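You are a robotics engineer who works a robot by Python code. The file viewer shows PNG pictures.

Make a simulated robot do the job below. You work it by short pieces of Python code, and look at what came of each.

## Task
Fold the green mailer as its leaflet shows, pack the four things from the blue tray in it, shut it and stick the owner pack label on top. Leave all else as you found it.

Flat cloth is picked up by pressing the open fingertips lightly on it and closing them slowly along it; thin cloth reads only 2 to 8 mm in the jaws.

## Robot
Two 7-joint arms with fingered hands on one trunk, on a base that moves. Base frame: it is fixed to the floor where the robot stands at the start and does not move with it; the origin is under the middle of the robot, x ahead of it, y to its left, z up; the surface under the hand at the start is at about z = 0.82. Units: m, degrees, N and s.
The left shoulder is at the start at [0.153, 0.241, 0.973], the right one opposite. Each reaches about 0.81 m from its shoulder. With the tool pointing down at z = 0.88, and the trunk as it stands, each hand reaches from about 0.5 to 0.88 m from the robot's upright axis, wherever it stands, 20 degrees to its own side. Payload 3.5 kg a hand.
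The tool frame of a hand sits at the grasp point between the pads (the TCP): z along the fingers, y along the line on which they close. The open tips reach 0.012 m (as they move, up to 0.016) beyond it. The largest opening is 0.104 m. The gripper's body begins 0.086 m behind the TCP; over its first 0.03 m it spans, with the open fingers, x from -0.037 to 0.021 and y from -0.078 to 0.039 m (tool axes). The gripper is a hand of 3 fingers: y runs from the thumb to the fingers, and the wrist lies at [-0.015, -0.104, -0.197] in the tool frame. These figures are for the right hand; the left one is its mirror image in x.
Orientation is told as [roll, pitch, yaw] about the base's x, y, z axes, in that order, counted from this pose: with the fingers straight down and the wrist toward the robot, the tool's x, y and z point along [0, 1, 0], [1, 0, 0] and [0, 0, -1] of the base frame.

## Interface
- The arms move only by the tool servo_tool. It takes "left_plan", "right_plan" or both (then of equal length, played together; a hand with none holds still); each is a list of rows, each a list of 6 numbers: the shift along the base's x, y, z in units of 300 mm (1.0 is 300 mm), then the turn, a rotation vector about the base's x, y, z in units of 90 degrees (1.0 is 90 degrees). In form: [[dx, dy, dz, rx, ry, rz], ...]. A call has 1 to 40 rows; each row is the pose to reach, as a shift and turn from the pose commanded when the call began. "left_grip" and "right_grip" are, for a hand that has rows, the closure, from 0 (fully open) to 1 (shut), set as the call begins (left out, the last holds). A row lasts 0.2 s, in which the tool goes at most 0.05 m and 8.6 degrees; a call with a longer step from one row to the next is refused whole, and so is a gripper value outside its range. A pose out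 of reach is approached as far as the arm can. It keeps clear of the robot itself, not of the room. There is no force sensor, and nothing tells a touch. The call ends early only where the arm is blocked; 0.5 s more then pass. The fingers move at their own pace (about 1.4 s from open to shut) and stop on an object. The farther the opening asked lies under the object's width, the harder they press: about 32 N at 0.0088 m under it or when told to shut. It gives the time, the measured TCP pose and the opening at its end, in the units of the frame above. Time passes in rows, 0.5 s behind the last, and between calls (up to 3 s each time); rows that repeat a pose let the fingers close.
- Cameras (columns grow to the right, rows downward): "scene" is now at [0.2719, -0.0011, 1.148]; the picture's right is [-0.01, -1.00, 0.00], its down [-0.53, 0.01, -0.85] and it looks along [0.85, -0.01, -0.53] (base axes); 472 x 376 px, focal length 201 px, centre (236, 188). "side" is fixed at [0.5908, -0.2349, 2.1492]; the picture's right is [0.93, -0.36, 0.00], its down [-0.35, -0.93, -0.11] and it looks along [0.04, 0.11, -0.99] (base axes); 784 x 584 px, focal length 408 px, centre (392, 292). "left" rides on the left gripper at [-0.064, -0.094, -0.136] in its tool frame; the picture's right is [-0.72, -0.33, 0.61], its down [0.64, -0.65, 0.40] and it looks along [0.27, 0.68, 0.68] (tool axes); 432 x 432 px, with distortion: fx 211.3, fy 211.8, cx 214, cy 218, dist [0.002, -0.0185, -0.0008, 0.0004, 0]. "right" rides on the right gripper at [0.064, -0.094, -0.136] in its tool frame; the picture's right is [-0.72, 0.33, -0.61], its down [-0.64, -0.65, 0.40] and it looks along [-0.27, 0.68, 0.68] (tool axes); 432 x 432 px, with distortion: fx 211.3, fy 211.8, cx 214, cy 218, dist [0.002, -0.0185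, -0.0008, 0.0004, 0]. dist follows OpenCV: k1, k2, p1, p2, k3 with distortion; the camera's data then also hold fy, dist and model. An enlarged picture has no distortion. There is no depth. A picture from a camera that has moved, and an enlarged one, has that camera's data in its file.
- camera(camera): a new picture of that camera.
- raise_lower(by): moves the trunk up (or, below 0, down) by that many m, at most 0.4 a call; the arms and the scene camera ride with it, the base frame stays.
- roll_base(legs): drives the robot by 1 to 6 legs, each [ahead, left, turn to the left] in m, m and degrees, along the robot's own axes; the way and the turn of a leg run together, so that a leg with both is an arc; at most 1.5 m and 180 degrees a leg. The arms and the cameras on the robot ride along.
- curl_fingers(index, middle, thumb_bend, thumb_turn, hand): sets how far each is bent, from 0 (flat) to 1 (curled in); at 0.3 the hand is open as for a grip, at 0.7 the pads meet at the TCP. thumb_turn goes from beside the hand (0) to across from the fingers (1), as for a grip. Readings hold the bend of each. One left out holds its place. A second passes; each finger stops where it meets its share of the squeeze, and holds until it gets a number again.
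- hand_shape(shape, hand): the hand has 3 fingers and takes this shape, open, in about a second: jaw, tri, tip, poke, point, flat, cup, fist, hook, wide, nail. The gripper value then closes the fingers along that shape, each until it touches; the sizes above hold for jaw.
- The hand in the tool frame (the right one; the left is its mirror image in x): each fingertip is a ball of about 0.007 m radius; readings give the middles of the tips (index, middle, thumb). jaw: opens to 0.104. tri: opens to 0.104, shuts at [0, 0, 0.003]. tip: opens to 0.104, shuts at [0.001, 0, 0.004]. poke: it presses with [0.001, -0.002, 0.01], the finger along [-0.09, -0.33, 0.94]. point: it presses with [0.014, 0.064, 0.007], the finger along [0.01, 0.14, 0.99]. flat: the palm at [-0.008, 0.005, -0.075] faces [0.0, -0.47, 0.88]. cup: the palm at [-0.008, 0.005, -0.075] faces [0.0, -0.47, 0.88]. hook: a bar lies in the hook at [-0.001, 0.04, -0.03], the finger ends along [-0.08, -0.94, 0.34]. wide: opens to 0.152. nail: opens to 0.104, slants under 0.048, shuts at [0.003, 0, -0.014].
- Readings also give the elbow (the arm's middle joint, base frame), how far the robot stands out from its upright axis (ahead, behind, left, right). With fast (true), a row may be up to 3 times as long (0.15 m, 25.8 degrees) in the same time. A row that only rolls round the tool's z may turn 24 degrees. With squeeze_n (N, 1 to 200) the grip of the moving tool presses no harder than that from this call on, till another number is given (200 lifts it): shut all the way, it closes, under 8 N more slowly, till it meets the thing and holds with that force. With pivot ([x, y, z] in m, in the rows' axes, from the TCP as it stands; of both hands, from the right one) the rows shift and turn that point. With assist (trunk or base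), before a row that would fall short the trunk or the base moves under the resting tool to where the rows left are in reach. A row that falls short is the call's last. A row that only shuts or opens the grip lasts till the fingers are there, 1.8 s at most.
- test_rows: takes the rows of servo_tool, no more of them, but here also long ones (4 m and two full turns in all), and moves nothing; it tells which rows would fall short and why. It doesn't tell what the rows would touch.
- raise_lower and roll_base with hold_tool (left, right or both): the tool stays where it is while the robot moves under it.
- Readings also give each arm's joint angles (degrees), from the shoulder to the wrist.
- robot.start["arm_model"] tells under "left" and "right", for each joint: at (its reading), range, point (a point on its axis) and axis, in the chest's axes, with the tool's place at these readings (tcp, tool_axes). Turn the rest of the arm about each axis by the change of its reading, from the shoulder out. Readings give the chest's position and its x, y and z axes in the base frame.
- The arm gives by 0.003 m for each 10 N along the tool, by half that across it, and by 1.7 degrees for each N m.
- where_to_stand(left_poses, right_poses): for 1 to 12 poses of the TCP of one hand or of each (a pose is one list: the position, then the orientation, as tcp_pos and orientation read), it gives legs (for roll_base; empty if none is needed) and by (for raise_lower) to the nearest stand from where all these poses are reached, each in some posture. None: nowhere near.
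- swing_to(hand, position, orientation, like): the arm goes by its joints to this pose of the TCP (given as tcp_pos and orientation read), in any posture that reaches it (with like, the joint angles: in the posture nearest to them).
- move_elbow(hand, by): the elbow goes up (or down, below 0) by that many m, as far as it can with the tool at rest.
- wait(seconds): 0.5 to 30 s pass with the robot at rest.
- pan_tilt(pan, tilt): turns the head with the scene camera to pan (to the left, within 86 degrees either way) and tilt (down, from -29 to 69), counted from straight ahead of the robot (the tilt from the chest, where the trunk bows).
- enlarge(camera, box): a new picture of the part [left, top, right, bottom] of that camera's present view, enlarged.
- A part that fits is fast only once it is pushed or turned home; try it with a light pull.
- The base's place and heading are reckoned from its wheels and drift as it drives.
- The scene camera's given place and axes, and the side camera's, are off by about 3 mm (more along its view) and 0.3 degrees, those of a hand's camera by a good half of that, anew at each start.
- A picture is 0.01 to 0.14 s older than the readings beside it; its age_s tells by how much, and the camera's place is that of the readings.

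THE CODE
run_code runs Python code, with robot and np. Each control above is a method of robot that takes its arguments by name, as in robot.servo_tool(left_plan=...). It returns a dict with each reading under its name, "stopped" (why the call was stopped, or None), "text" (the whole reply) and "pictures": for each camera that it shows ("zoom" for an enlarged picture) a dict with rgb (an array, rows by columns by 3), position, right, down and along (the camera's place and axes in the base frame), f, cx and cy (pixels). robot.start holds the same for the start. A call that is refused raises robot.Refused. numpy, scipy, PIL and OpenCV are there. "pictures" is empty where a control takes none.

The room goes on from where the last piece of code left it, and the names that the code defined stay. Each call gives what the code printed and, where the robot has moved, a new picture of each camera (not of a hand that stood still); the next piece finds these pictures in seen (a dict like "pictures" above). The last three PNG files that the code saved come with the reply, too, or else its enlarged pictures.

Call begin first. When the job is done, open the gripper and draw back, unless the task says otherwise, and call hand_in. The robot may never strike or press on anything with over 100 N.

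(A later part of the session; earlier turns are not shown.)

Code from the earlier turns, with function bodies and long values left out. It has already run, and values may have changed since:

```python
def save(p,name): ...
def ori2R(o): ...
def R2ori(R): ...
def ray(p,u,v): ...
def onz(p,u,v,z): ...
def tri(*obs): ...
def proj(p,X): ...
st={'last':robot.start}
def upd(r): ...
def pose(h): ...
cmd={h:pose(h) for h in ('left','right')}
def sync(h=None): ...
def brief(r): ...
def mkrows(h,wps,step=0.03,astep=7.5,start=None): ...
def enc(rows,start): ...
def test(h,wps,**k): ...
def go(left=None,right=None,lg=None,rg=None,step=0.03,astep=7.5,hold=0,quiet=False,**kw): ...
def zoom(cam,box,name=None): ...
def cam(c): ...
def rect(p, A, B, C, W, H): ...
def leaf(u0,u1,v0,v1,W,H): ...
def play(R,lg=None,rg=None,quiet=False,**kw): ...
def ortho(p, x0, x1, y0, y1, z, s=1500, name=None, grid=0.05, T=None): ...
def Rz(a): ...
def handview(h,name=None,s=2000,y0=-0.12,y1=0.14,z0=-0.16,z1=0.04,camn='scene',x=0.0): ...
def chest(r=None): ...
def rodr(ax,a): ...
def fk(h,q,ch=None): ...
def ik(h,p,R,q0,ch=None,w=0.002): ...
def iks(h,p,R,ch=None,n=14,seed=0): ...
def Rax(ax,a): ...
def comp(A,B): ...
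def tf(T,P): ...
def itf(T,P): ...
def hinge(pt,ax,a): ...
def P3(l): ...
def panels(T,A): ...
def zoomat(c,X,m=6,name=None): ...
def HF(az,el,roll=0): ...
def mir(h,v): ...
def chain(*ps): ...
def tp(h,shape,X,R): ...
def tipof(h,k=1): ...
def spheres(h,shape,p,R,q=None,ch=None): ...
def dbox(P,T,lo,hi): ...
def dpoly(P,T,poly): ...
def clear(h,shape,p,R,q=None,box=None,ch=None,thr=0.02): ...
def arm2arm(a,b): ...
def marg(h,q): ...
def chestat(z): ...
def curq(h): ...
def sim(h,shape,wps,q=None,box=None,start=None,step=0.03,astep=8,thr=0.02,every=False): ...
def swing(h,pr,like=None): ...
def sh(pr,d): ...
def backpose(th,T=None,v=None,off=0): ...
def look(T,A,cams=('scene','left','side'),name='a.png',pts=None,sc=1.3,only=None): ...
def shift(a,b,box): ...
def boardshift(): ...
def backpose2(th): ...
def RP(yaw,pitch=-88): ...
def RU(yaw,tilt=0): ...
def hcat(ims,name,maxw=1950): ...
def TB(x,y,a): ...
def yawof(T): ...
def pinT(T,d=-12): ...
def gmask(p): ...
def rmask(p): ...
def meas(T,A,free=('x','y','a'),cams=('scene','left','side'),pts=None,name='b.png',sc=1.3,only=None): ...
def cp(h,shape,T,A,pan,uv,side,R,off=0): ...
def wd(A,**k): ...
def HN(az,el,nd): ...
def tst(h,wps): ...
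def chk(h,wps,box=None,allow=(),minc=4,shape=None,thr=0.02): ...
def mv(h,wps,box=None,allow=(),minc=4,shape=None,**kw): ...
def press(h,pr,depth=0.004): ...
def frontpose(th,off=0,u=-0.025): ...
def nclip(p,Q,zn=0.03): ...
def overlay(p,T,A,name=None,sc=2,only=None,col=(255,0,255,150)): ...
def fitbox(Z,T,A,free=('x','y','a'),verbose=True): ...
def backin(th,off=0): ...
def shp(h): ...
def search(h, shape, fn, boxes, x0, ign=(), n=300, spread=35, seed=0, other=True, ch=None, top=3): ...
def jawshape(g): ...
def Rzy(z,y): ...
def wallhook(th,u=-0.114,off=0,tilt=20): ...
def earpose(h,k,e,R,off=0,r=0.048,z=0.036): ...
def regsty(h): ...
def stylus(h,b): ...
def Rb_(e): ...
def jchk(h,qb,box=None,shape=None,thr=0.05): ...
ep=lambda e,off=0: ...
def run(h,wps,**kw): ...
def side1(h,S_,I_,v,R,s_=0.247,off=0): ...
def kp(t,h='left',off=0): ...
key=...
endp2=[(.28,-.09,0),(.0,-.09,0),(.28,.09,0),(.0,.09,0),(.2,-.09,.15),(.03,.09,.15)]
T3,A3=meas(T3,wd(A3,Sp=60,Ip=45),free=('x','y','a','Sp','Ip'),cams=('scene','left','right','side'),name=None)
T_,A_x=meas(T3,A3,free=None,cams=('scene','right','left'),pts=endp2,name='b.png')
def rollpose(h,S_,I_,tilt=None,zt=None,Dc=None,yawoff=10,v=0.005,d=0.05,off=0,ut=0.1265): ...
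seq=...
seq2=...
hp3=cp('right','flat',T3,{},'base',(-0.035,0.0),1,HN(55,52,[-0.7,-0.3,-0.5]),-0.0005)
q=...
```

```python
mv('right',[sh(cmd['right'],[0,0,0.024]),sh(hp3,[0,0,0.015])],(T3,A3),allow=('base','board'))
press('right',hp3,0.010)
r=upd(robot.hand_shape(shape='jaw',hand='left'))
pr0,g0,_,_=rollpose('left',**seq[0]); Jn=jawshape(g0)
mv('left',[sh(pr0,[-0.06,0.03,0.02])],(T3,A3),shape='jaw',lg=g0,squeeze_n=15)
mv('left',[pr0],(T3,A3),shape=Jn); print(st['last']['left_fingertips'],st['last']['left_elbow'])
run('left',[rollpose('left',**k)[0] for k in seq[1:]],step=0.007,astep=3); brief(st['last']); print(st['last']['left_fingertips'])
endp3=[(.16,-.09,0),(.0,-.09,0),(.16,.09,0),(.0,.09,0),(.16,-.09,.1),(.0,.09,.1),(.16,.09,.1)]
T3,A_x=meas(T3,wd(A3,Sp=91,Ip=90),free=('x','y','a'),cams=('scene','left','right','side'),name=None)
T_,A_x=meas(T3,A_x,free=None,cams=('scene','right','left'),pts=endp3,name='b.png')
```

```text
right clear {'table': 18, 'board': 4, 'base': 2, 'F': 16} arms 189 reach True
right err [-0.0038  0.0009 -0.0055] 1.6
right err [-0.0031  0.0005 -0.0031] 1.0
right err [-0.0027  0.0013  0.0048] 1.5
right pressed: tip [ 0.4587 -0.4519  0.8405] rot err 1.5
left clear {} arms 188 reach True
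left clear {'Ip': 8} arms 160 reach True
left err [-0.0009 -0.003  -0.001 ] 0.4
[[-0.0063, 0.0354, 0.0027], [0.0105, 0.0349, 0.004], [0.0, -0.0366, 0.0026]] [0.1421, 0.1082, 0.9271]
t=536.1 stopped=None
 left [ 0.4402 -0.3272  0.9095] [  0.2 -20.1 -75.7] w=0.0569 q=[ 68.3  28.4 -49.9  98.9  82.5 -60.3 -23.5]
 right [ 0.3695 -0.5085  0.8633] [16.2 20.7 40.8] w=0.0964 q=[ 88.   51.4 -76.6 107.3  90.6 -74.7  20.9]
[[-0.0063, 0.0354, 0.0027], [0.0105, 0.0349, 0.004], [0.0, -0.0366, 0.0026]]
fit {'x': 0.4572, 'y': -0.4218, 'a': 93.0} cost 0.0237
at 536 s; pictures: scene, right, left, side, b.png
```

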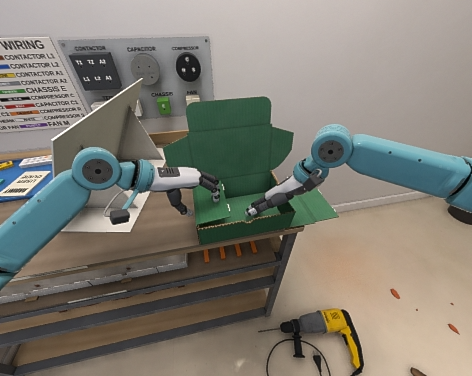

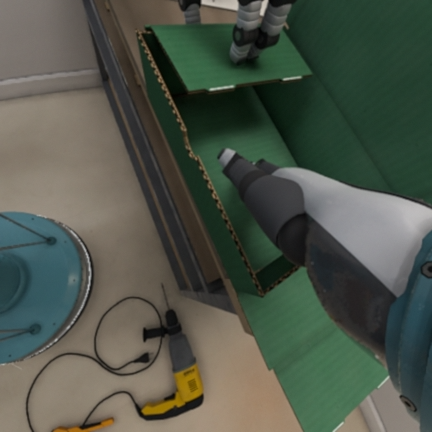

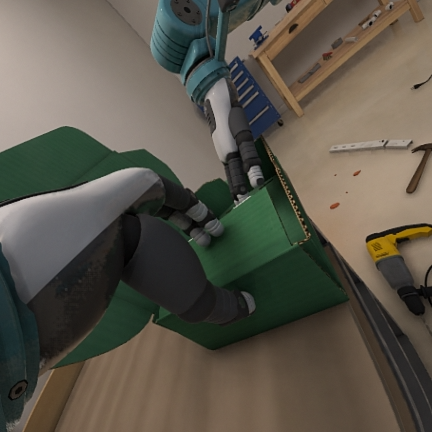

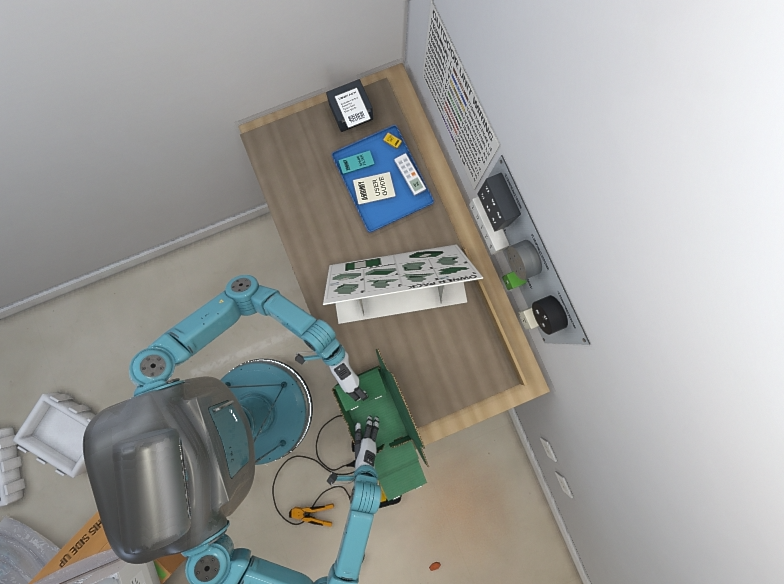

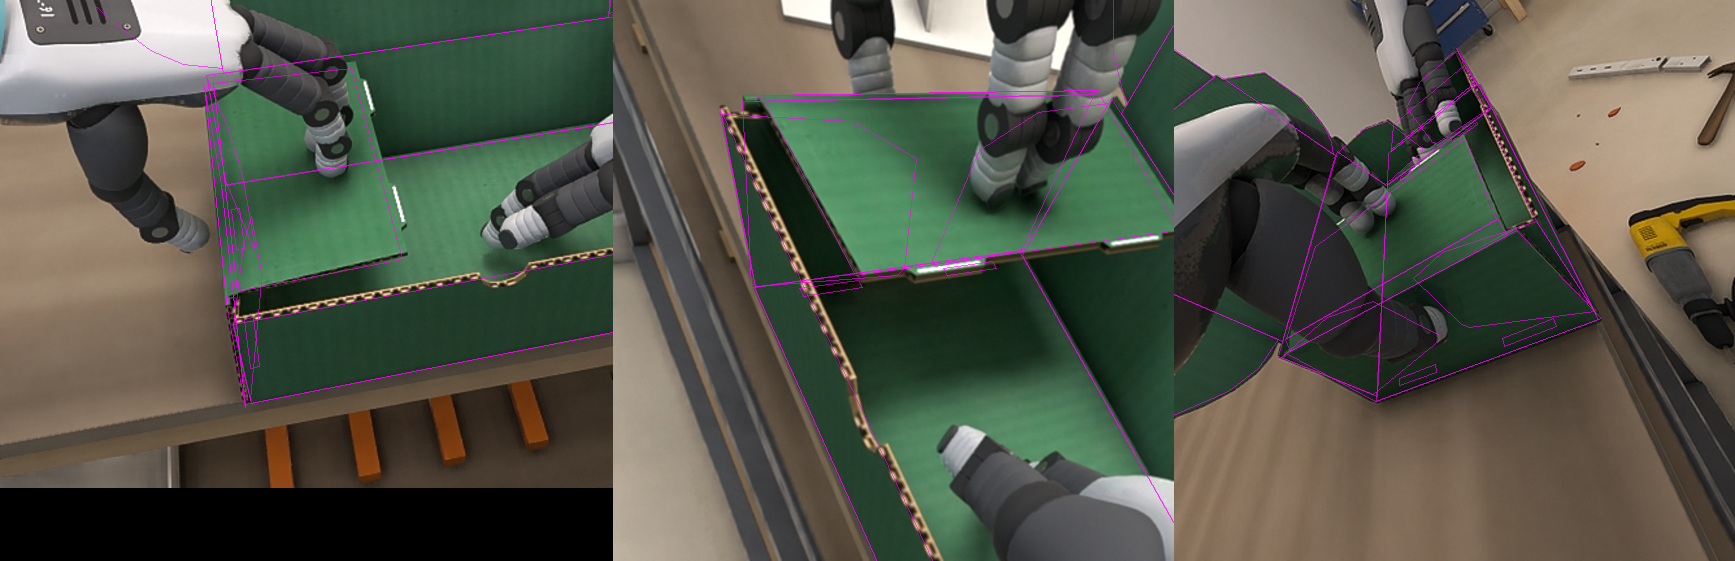

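```python
def rollstep(h,I_,ut=0.1245,**k):
    zt=np.interp(I_,[90,105,120,135,150,165,180],[0.060,0.055,0.047,0.040,0.032,0.027,0.022]); yo=np.interp(I_,[90,120,150,180],[12,8,5,3])
    return rollpose(h,91,I_,zt=zt,yawoff=yo,ut=ut,**k)
def roll(h,Is,g_now,**k):
    for I_ in Is:
        pr,g,A,tl=rollstep(h,I_,**k)
        go(**{h:[pr]},step=0.005,astep=3,quiet=True) if False else None
        kw={h:[pr]}
        if g-g_now>0.033: kw[h[0]+'g']=g; g_now=g
        r=go(step=0.004,astep=3,quiet=True,**kw)
        print(I_,'g %.2f'%g_now,'w',r[h+'_grip_width'],'thumb',itf(T3,tipof(h,2)),'idx',itf(T3,tipof(h,0)))
    return g_now
gn=roll('left',[98,106,114,122,129,136,142,148],g0)
T_,A_x=meas(T3,wd(A3,Sp=90,Ip=148),free=None,cams=('scene','right','left'),pts=endp3,name='b.png')
```

```text
98 g 0.46 w 0.0564 thumb [0.1276 0.0186 0.0598] idx [0.059  0.0117 0.0814]
106 g 0.46 w 0.0566 thumb [0.1279 0.016  0.0562] idx [0.058  0.0102 0.0733]
114 g 0.51 w 0.0498 thumb [0.1261 0.0153 0.0521] idx [0.0614 0.0107 0.0627]
122 g 0.51 w 0.0518 thumb [0.1281 0.0129 0.048 ] idx [0.063  0.0097 0.0562]
left err [0.0018 0.0019 0.    ] 0.2
129 g 0.56 w 0.0452 thumb [0.1249 0.0102 0.0451] idx [0.0688 0.0094 0.049 ]
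136 g 0.60 w 0.0417 thumb [0.1233 0.0117 0.0416] idx [0.0676 0.0112 0.0459]
142 g 0.63 w 0.037 thumb [0.123  0.0087 0.0406] idx [0.0745 0.0101 0.0414]
148 g 0.67 w 0.0316 thumb [0.1237 0.009  0.0348] idx [0.0795 0.0116 0.0372]
at 543 s; pictures: scene, left, side, b.png
```

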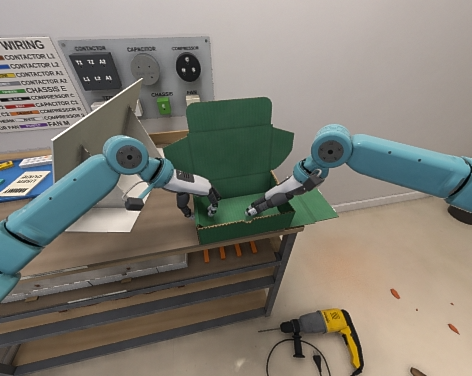

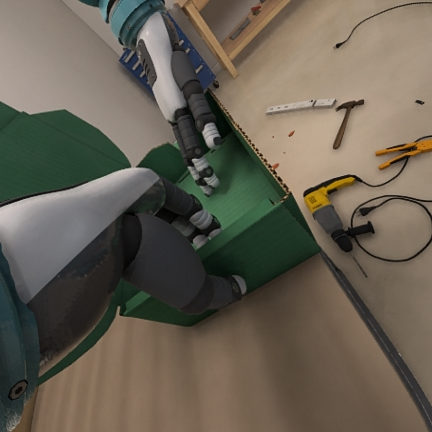

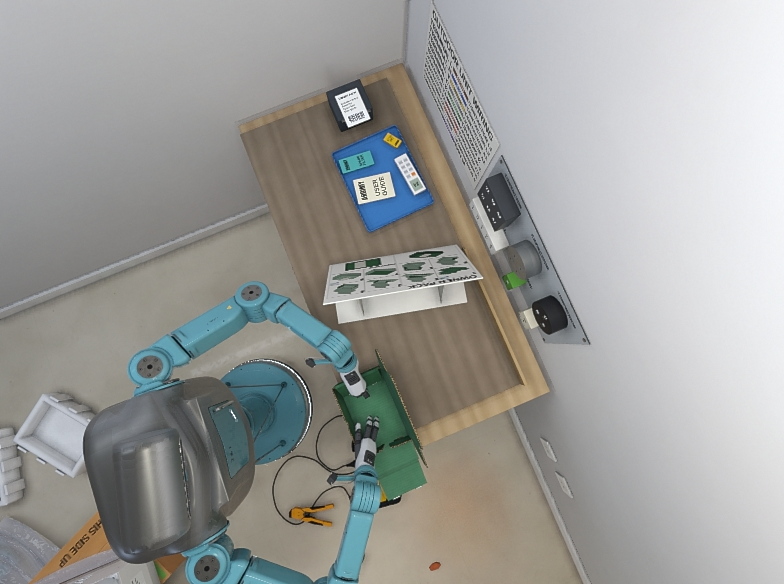

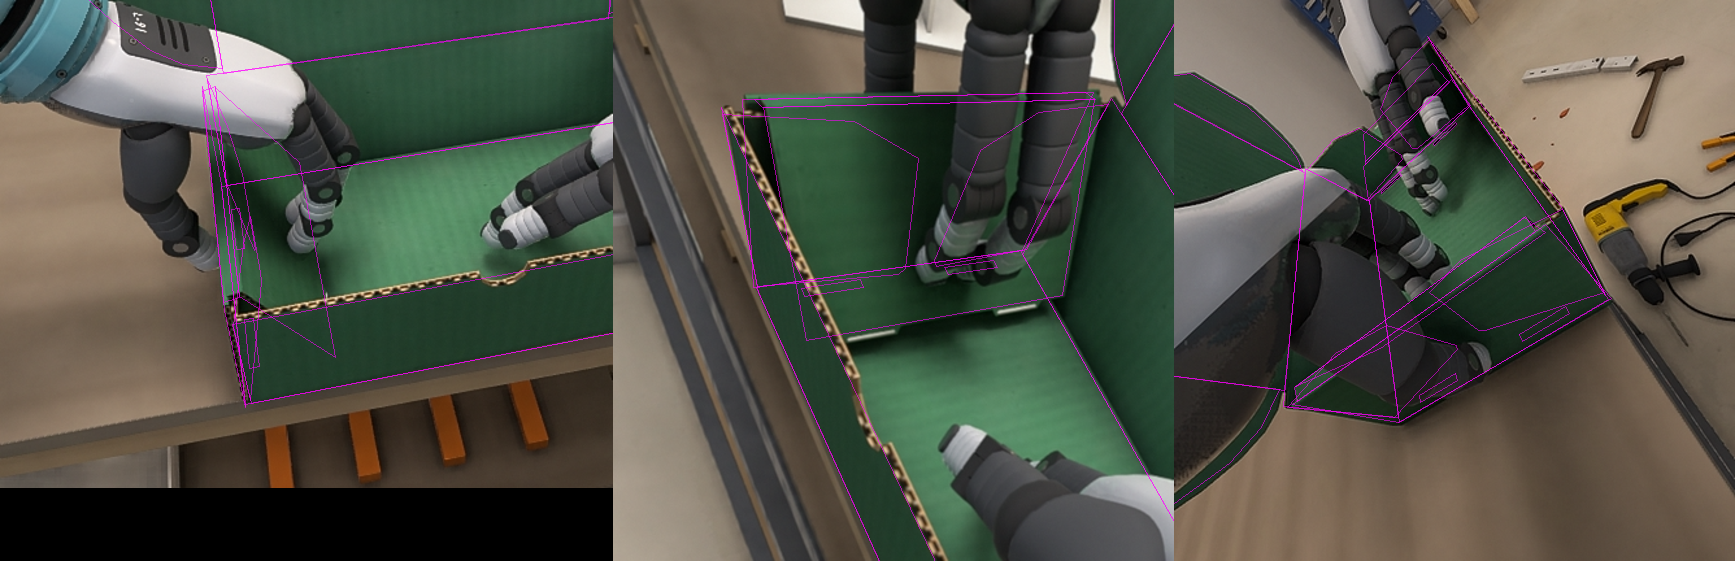

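```python
gn=roll('left',[154,160,165,170,175,180],gn,ut=0.125)
r=go(left=[cmd['left']],hold=4); print(r['left_fingertips'],r['left_bend'])
slotp=[(.125,-.08,0),(.08,-.08,0),(.125,.08,0),(.08,.08,0),(.12,-.08,.08),(.12,.08,.08)]
T_,A_x=meas(T3,wd(A3,Sp=90,Ip=180),free=None,cams=('scene','right','side'),pts=slotp,name='b.png',only=('none',))
```

```text
left err [-0.0009  0.0023  0.0012] 0.4
154 g 0.71 w 0.0306 thumb [0.1236 0.0093 0.0343] idx [0.0863 0.0115 0.0336]
160 g 0.75 w 0.0246 thumb [0.123  0.0083 0.0322] idx [0.0898 0.0122 0.0308]
165 g 0.79 w 0.0234 thumb [0.123  0.0071 0.0292] idx [0.0947 0.0121 0.0271]
170 g 0.83 w 0.0205 thumb [0.1231 0.0067 0.0284] idx [0.0949 0.0116 0.0269]
175 g 0.87 w 0.0176 thumb [0.1234 0.0065 0.0275] idx [0.0992 0.0093 0.0256]
left err [-0.0013 -0.0009  0.0039] 0.3
180 g 0.91 w 0.0159 thumb [0.1221 0.0079 0.0288] idx [0.0995 0.0113 0.0264]
left err [-0.0014 -0.0006  0.0036] 0.2
t=549.2 stopped=None
 left [ 0.4444 -0.3095  0.8627] [  0.   -0.5 -83.8] w=0.0150 q=[ 76.5  21.8 -58.5  85.7  82.  -74.8 -30.7]
 right [ 0.3693 -0.5085  0.8633] [16.1 20.8 40.6] w=0.0964 q=[ 88.   51.4 -76.6 107.2  90.6 -74.8  21. ]
[[-0.0062, 0.0103, 0.0028], [0.0105, 0.0123, 0.0024], [-0.0004, -0.0096, 0.0011]] [0.69, 0.68, 0.65, 1.0]
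at 549 s; pictures: scene, left, side, b.png
```

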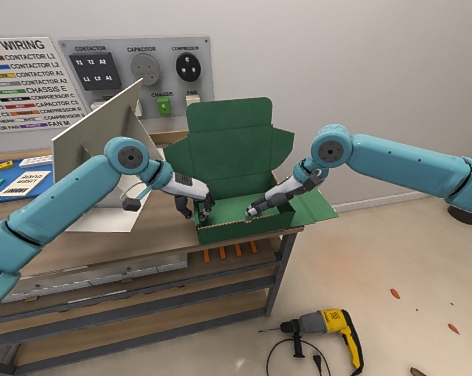

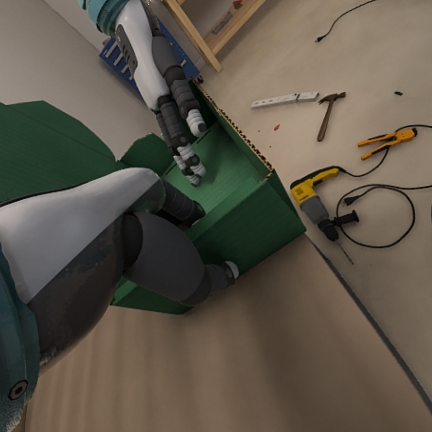

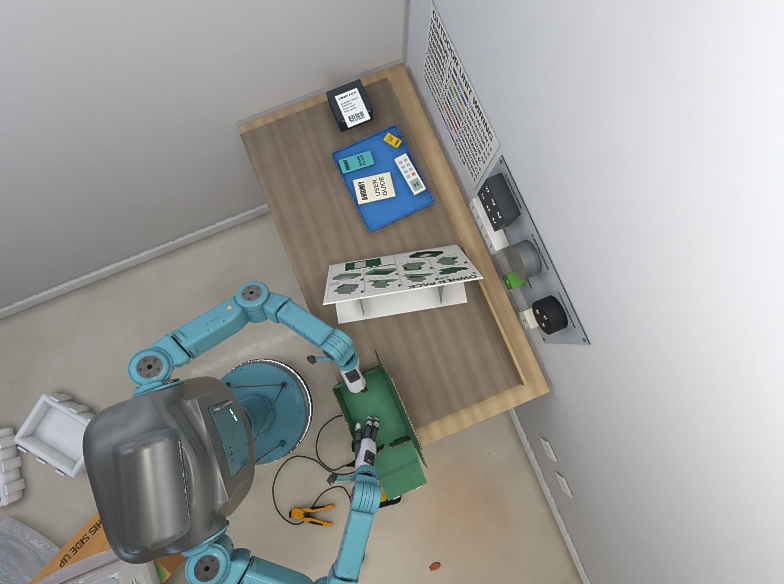

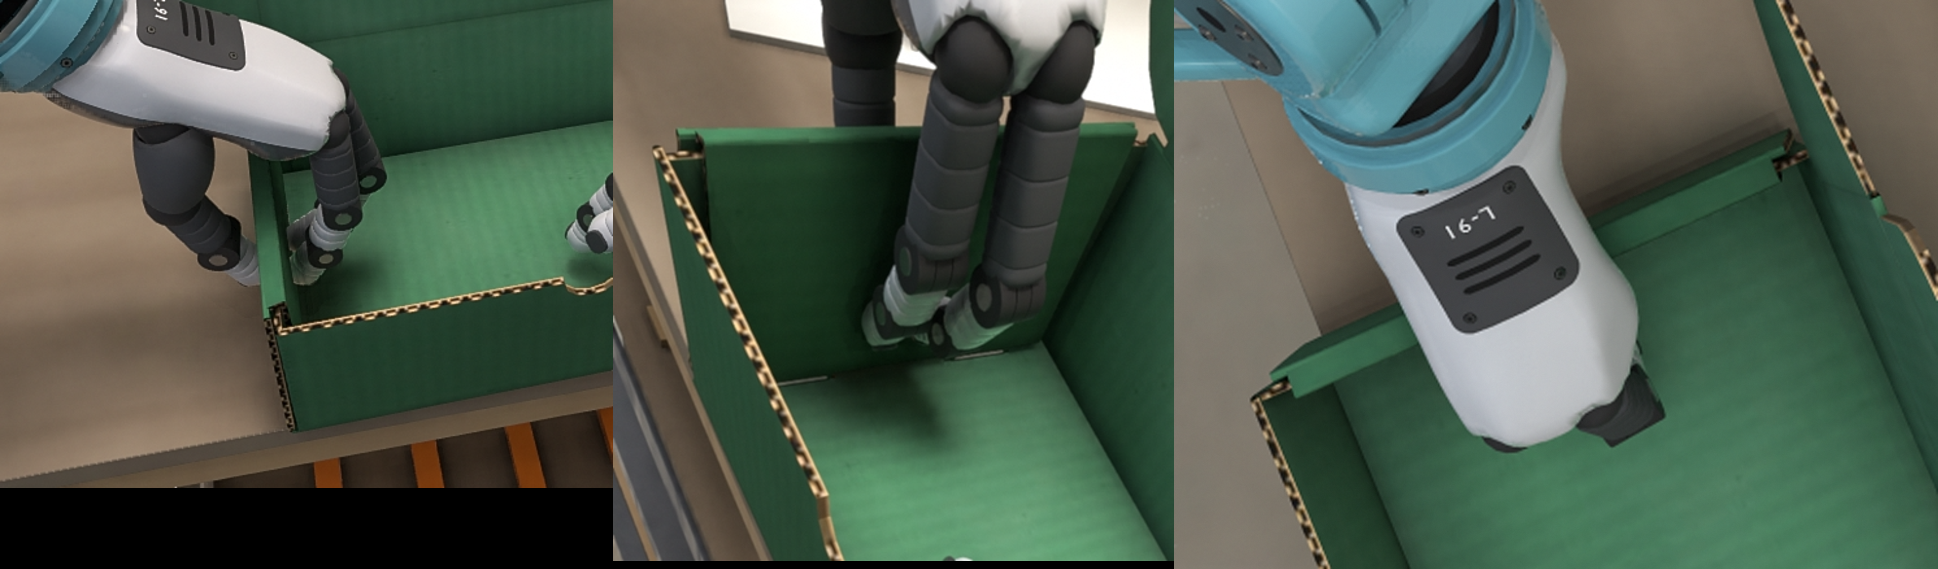

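```python
r=go(left=[sh(cmd['left'],[0,0,0.002])],lg=0.97,hold=4,quiet=True); print(r['left_fingertips'],r['left_grip_width'])
Za=zoomat('right',tf(T3,np.array([(.115,-.07,0),(.10,.07,0),(.11,0,.03)])))
r=go(left=[cmd['left']],lg=0.62,hold=5,quiet=True); print(r['left_fingertips'],r['left_grip_width'])
Zb=zoomat('right',tf(T3,np.array([(.115,-.07,0),(.10,.07,0),(.11,0,.03)])))
Zc=zoomat('scene',tf(T3,np.array(slotp)))
hcat([overlay(z,T3,A3,sc=1.3,only=('none',)) for z in (Za,Zb,Zc)],'b.png')
```

```text
[[-0.0049, 0.0099, 0.0023], [0.0113, 0.0117, 0.0011], [0.0002, -0.01, 0.0017]] 0.0143
[[-0.0062, 0.0259, 0.0036], [0.0105, 0.0267, 0.0046], [0.0008, -0.0278, 0.0025]] 0.0399
at 553 s; pictures: scene, left, side, b.png
```

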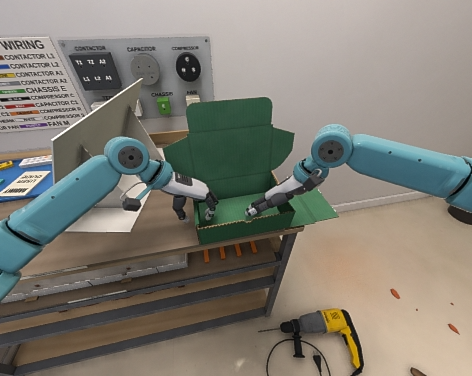

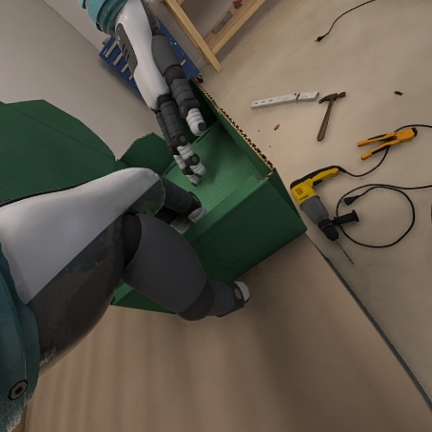

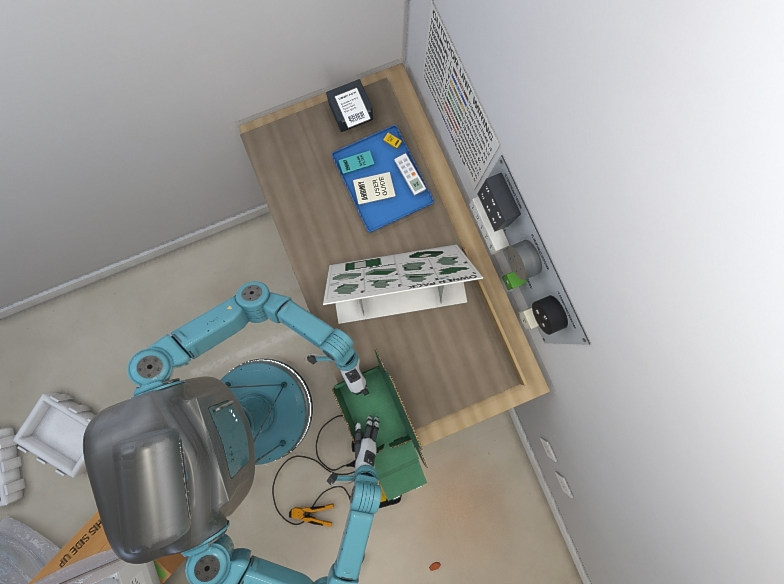

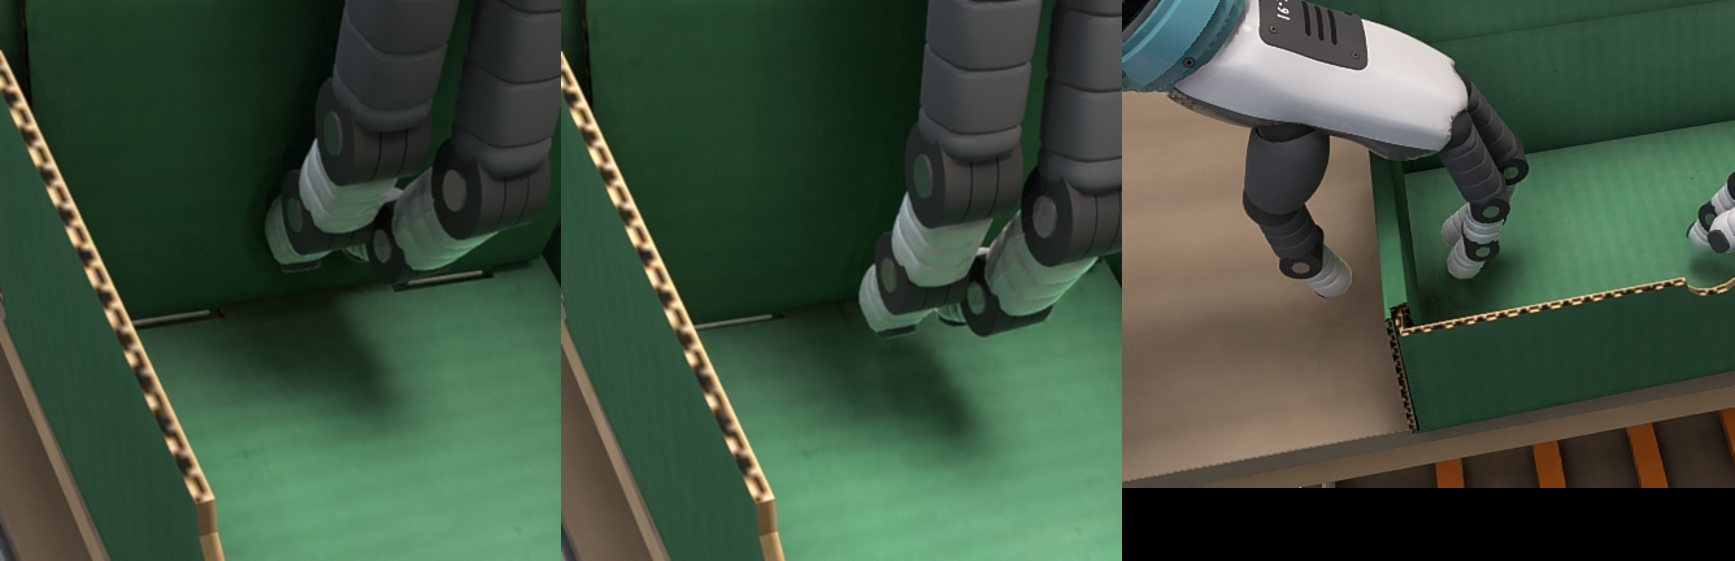

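```python
A3.update(Sp=90.,Ip=180.,EFp=91.,EBp=91.)
mv('left',[sh(cmd['left'],[0,0,0.085]),sh(cmd['left'],[-0.05,0.02,0.13])],(T3,A3),shape=jawshape(0.62),minc=2)
mv('right',[sh(cmd['right'],[0,0,0.03]),sh(cmd['right'],[-0.02,-0.04,0.12]),tp('right','flat',[0.40,-0.66,0.97],HF(45,25,0))],(T3,A3),allow=('base','board'))
r=upd(robot.hand_shape(shape='flat',hand='left')); r=upd(robot.wait(seconds=1.0))
T3,A3=meas(T3,A3,free=('x','y','a','B'),cams=('scene','left','right','side'),name=None)
hl=cp('left','flat',T3,{},'base',(-0.008,0.0),1,HN(-55,55,[-0.7,0.3,-0.5]),-0.0005)
mv('left',[sh(hl,[-0.02,0.04,0.12]),sh(hl,[0,0,0.015])],(T3,A3))
press('left',hl,0.010)
key=np.array([(0,0,.03,45,-12,0,.24),(25,2,.03,48,-10,0,.24),(50,4,.025,55,-2,0,.245),(72,5,.02,62,8,0,.247),(90,8,.015,66,15,0,.247),(91,50,.015,66,25,0,.247),(91,92,.015,66,38,0,.247)])
kr=lambda t,off=0:kp(t,'right',off)
q=curq('right')
for t in range(len(key)):
    pr,A=kr(t); q,er=ik('right',*pr,q); print(t,q.round(0),round(er,2),clear('right','flat',*pr,q,box=(T3,A),thr=0.025),clear('left','flat',*hl,box=(T3,A),thr=0.02),arm2arm(spheres('right','flat',*pr,q),spheres('left','flat',*hl)))
w=[tp('right','flat',[0.42,-0.75,0.90],HF(45,5,0)),tp('right','flat',[0.41,-0.74,0.80],HF(45,-12,0)),kr(0,0.02)[0],kr(0,0.008)[0]]
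chk('right',w,(T3,A3)); print(tst('right',w+[kr(t)[0] for t in np.linspace(0,6,13)]))
```

```text
left clear {'EFp': 18, 'EBp': 18, 'Sp': 15, 'Rp': 15, 'Ip': 15} arms 87 reach True
left err [ 0.0001  0.0021 -0.0014] 0.5
right clear {'board': 7, 'base': 5, 'F': 17} arms 104 reach True
right err [-0.0037 -0.0005 -0.0053] 2.1
fit {'x': 0.4589, 'y': -0.4227, 'a': 92.5, 'B': 84.2} cost 0.0282
left clear {'board': 17, 'base': 15} arms 201 reach True
left err [ 0.0009 -0.0006  0.0052] 1.8
left pressed: tip [ 0.4621 -0.4323  0.8392] rot err 1.8
0 [   1.   53.   -3.   81.  147.  -50. -106.] 0.0 {'Im': 0} {'table': 16, 'board': 2, 'base': 0, 'F': 19} 202
1 [ -3.  61.   1.  91. 148. -46. -98.] 0.0 {'Im': 0} {'table': 16, 'board': 2, 'base': 0, 'F': 19} 189
2 [  3.  75.  -3.  98. 147. -46. -86.] 0.0 {'Im': -3} {'table': 16, 'board': 2, 'base': 0, 'F': 19} 165
3 [ 28.  76. -15. 101. 127. -55. -62.] 0.0 {'Im': -2} {'table': 16, 'board': 2, 'base': 0, 'F': 19} 134
4 [ 45.  69. -24. 104. 112. -65. -48.] 0.0 {'Im': 0} {'table': 16, 'board': 2, 'base': 0, 'F': 19} 102
5 [ 57.  63. -31. 109.  99. -74. -31.] 0.0 {'Im': 0} {'table': 16, 'board': 2, 'base': 0, 'F': 19} 64
6 [ 67.  55. -40. 109.  88. -86. -21.] 0.0 {'Im': 0} {'table': 16, 'board': 2, 'base': 0, 'F': 19, 'Im': 13} 30
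right hand would fall short: row 6, 7, 8, 9, 10, 11, 12, 13, 14 (row 6: joint 3, 5 at its end (1 is at the shoulder); short by 0.004 m and 1.0 degrees; another posture of the arm reaches the last pose; with assist the robot looks for a place from which the rows are in reach)
right clear {'Im': 8} arms 202 reach False
Traceback (most recent call last):
  File "code94", line 16, in <module>
    chk('right',w,(T3,A3)); print(tst('right',w+[kr(t)[0] for t in np.linspace(0,6,13)]))
    ~~~^^^^^^^^^^^^^^^^^^^
  File "code52", line 17, in chk
    if bad or not ok or aa<3: raise RuntimeError('check failed %s'%bad)
                              ^^^^^^^^^^^^^^^^^^^^^^^^^^^^^^^^^^^^^^^^^
RuntimeError: check failed {}
at 565 s; pictures: scene, right, left, side, 775_zoom.png, 777_zoom.png, 779_zoom.png
```

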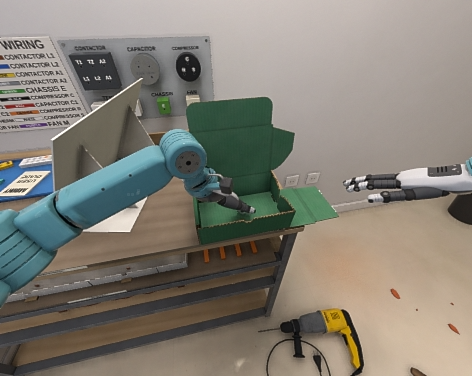

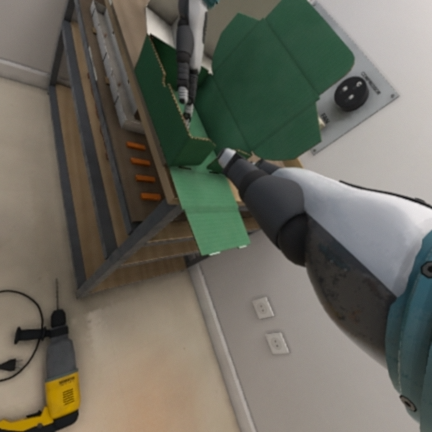

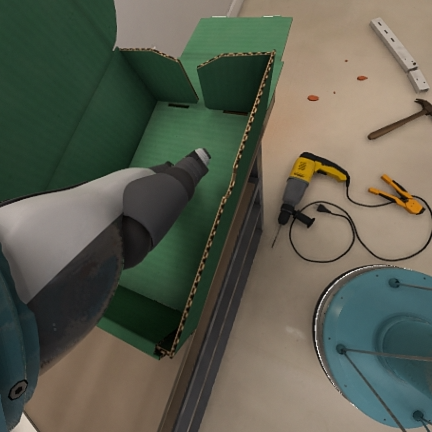

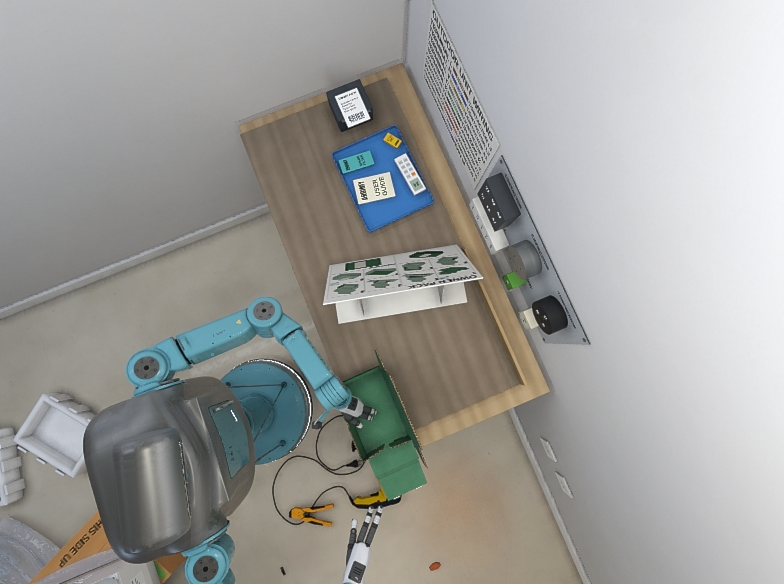

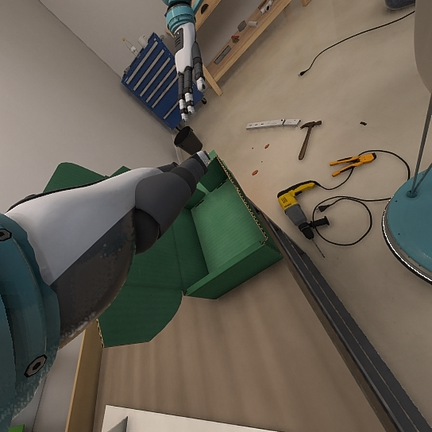

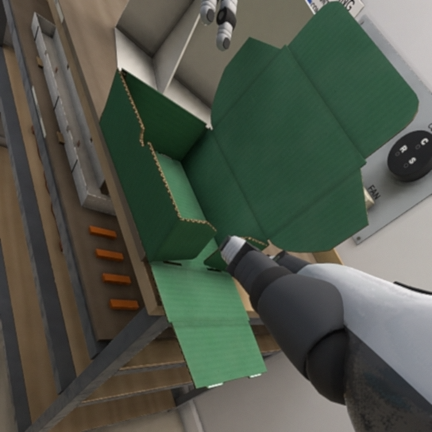

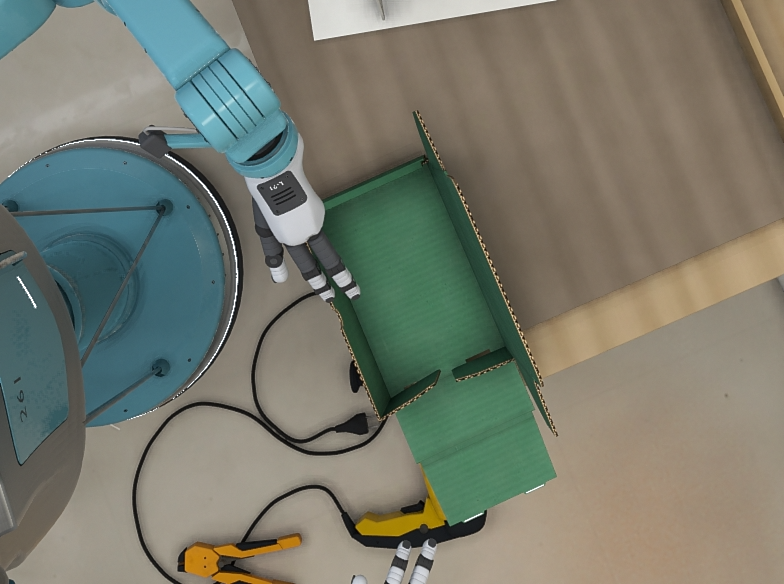

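```python
brief(st['last'])
r=upd(robot.move_elbow(hand='right',by=-0.2)); brief(r); print(r['right_elbow'])
print(tst('right',w),tst('right',w+[kr(t)[0] for t in np.linspace(0,6,13)]))
```

```text
t=564.8 stopped=None
 left [ 0.3717 -0.3771  0.8677] [-15.9  24.  -39.9] w=0.0001 q=[ 85.1  11.2 -71.   88.4  75.  -85.7  40.5]
 right [ 0.3147 -0.7251  0.9342] [-0.1 -4.1 44.2] w=0.0964 q=[ 91.9 102.3 -76.7 119.2 114.5 -55.2 -33.4]
t=567.0 stopped=None
 left [ 0.3723 -0.3769  0.869 ] [-16.   23.6 -40.1] w=0.0001 q=[ 85.1  11.2 -71.2  88.4  75.  -85.3  40.3]
 right [ 0.3149 -0.7251  0.9344] [-0.1 -4.  44.8] w=0.0964 q=[ 166.8  109.2 -136.2  119.   100.9  -75.6  -27. ]
[-0.0109, -0.8661, 1.0194]
right hand would fall short: row 6, 7, 8, 9, 10, 11, 12, 13, 14 (row 6: joint 3, 5 at its end (1 is at the shoulder); short by 0.004 m and 1.0 degrees; another posture of the arm reaches the last pose; with assist the robot looks for a place from which the rows are in reach)
right hand would fall short: row 6, 7, 8, 9, 10, 11, 12, 13, 14, 15, 16, 17, 18, 19, 20, 21 (row 6: joint 3, 5 at its end (1 is at the shoulder); short by 0.004 m and 1.0 degrees; another posture of the arm reaches the last pose; with assist the robot looks for a place from which the rows are in reach)
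False False
at 567 s; pictures: scene, side
```

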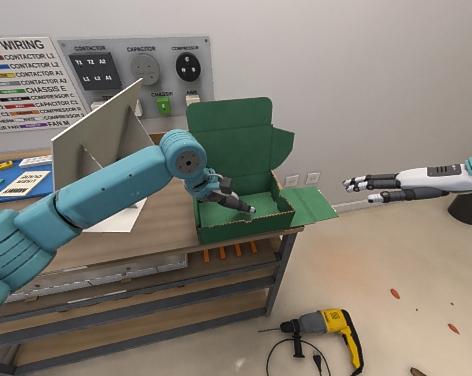

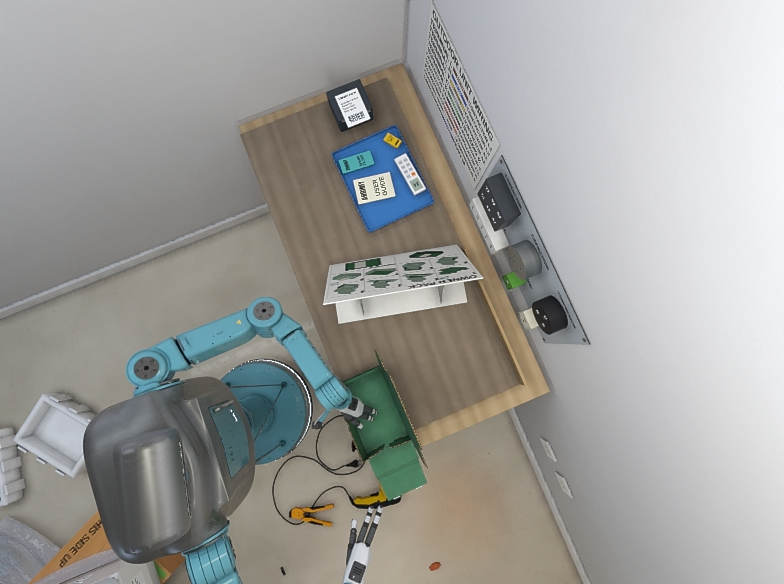

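```python
pre=tp('right','flat',[0.42,-0.76,0.95],HF(45,15,0))
q,er=ik('right',*pre,np.array([-5,65,30,110,120,-65,-50.])); print(q.round(0),er)
if jchk('right',q,(T3,A3))>25: swing('right',pre,like=q)
print(tst('right',w),tst('right',w+[kr(t)[0] for t in np.linspace(0,6,13)]))
```

```text
[-10.  67.  39.  93. 113. -74. -57.] 0.00028948485148406664
joint path {} 206
t=573.4 stopped=None
 left [ 0.3726 -0.3767  0.8692] [-15.9  23.5 -39.8] w=0.0001 q=[ 85.5  11.3 -71.   88.7  75.1 -85.5  40.6]
 right [ 0.3439 -0.8215  0.9012] [  0.  -15.9  45. ] w=0.0964 q=[ -6.8  66.   38.4  92.9 111.1 -76.2 -56. ]
True True
at 573 s; pictures: scene, right, side
```

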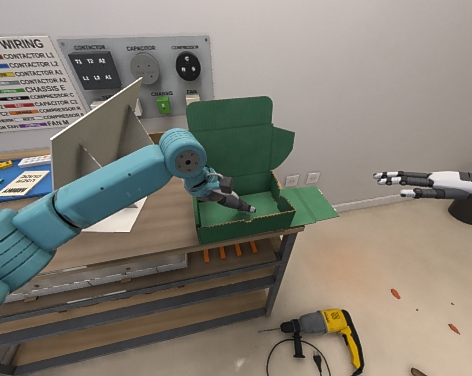

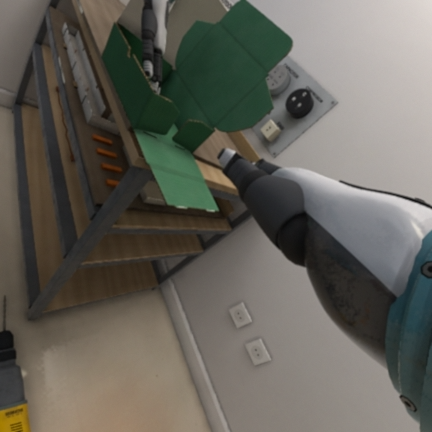

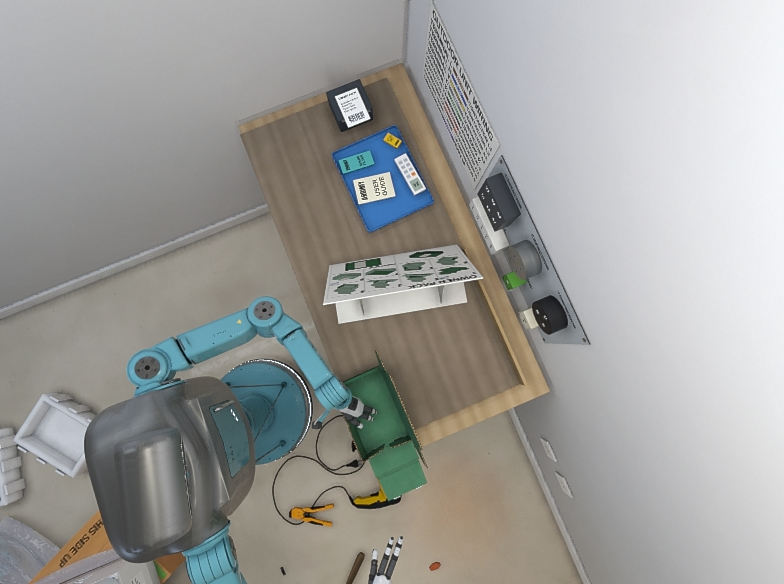

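```python
mv('right',w,(T3,A3)); brief(st['last'])
run('right',[kr(t)[0] for t in np.linspace(0,4,21)],step=0.01,hold=1); brief(st['last'])
T3,A_x=meas(T3,wd(A3,Sm=90,Im=8),free=('x','y','a','B'),cams=('scene','left','right','side'),name=None)
endm2=[(-a,b,c) for a,b,c in endp2]; endm3=[(-a,b,c) for a,b,c in endp3]
T_,A_x=meas(T3,A_x,free=None,cams=('scene','left','side'),pts=endm3,name='b.png')
```

```text
right clear {'Im': 8} arms 203 reach True
right err [-0.0007 -0.0001 -0.0025] 0.6
t=576.3 stopped=None
 left [ 0.3724 -0.3767  0.8692] [-16.   23.7 -40. ] w=0.0001 q=[ 85.3  11.2 -71.1  88.5  75.1 -85.4  40.4]
 right [ 0.3862 -0.7014  0.7269] [ -0.1 -42.6  45.3] w=0.0964 q=[  6.2  32.2  19.7  79.3 113.6 -66.9 -91.1]
t=583.8 stopped=None
 left [ 0.3723 -0.3771  0.8685] [-15.8  23.4 -40. ] w=0.0001 q=[ 85.3  11.2 -71.1  88.4  75.  -85.2  40.3]
 right [ 0.4006 -0.6258  0.9154] [ -0.2 -16.1  66.1] w=0.0002 q=[ 38.7  58.   -8.1 103.8 102.4 -76.9 -43.8]
fit {'x': 0.4587, 'y': -0.4225, 'a': 93.0, 'B': 83.9} cost 0.0272
at 584 s; pictures: scene, right, side, b.png
```

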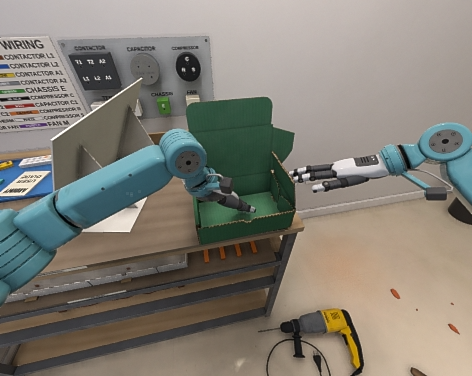

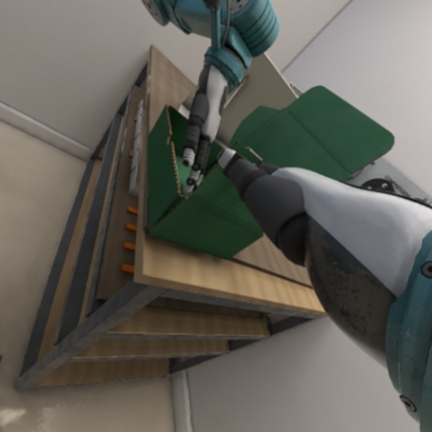

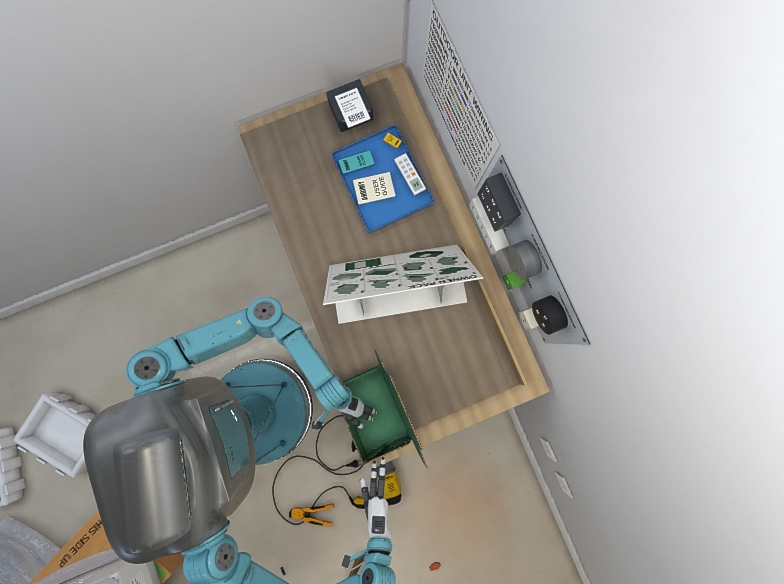

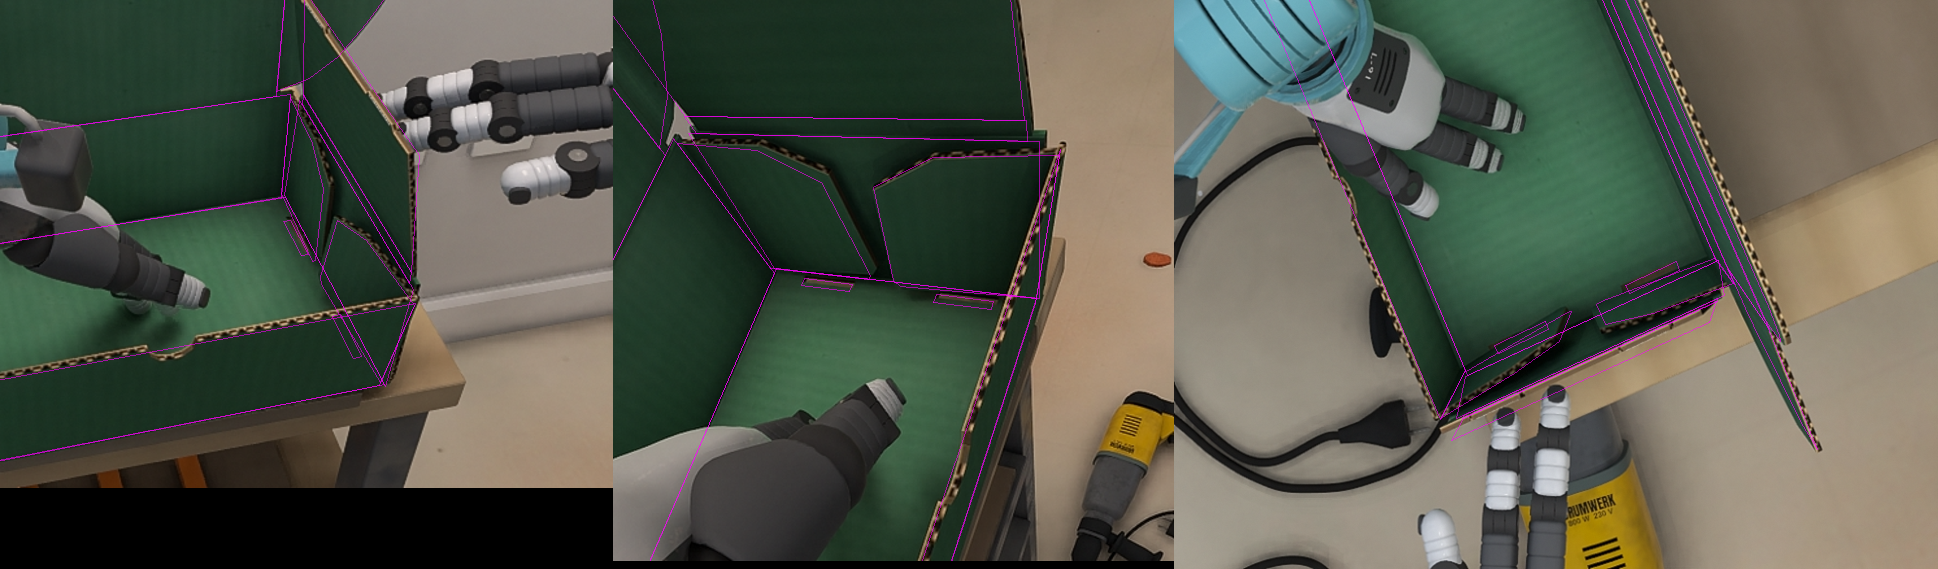

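```python
print(clear('left','flat',*pose('left'),box=(T3,kr(6)[1])))
run('right',[kr(t)[0] for t in np.linspace(4.1,6,14)],step=0.008,hold=2)
T_,A_x=meas(T3,wd(A3,Sm=91,Im=92),free=None,cams=('scene','left','right'),pts=endm3,name='a.png')
run('right',[kr(t)[0] for t in np.linspace(5.8,2.6,12)],step=0.012)
mv('right',[sh(cmd['right'],[-0.02,-0.05,0.03])],None)
A3.update(Sm=67.,Im=47.)
hl2=cp('left','flat',T3,{},'base',(0.035,0.0),1,HN(-45,60,[-0.8,0.2,-0.4]),-0.0005)
mv('left',[sh(cmd['left'],[0,0,0.024]),sh(hl2,[0,0,0.015])],(T3,A3),allow=('base','board'))
press('left',hl2,0.009)
T3,A3=meas(T3,A3,free=('x','y','a','Sm','Im'),cams=('scene','left','right','side'),name=None)
T_,A_x=meas(T3,A3,free=None,cams=('scene','left','right'),pts=endm2,name='b.png')
```

```text
{'table': 16, 'board': 2, 'base': 0, 'F': 18, 'Im': 14}
right clear {} arms 159 reach True
left clear {'table': 18, 'board': 4, 'base': 2, 'F': 19} arms 201 reach True
left err [ 0.0001 -0.0013  0.005 ] 2.1
left pressed: tip [ 0.4584 -0.389   0.8401] rot err 2.1
fit {'x': 0.4597, 'y': -0.4236, 'a': 92.8, 'Sm': 64.7, 'Im': 50.7} cost 0.0280
at 595 s; pictures: scene, right, left, side, a.png, b.png
```

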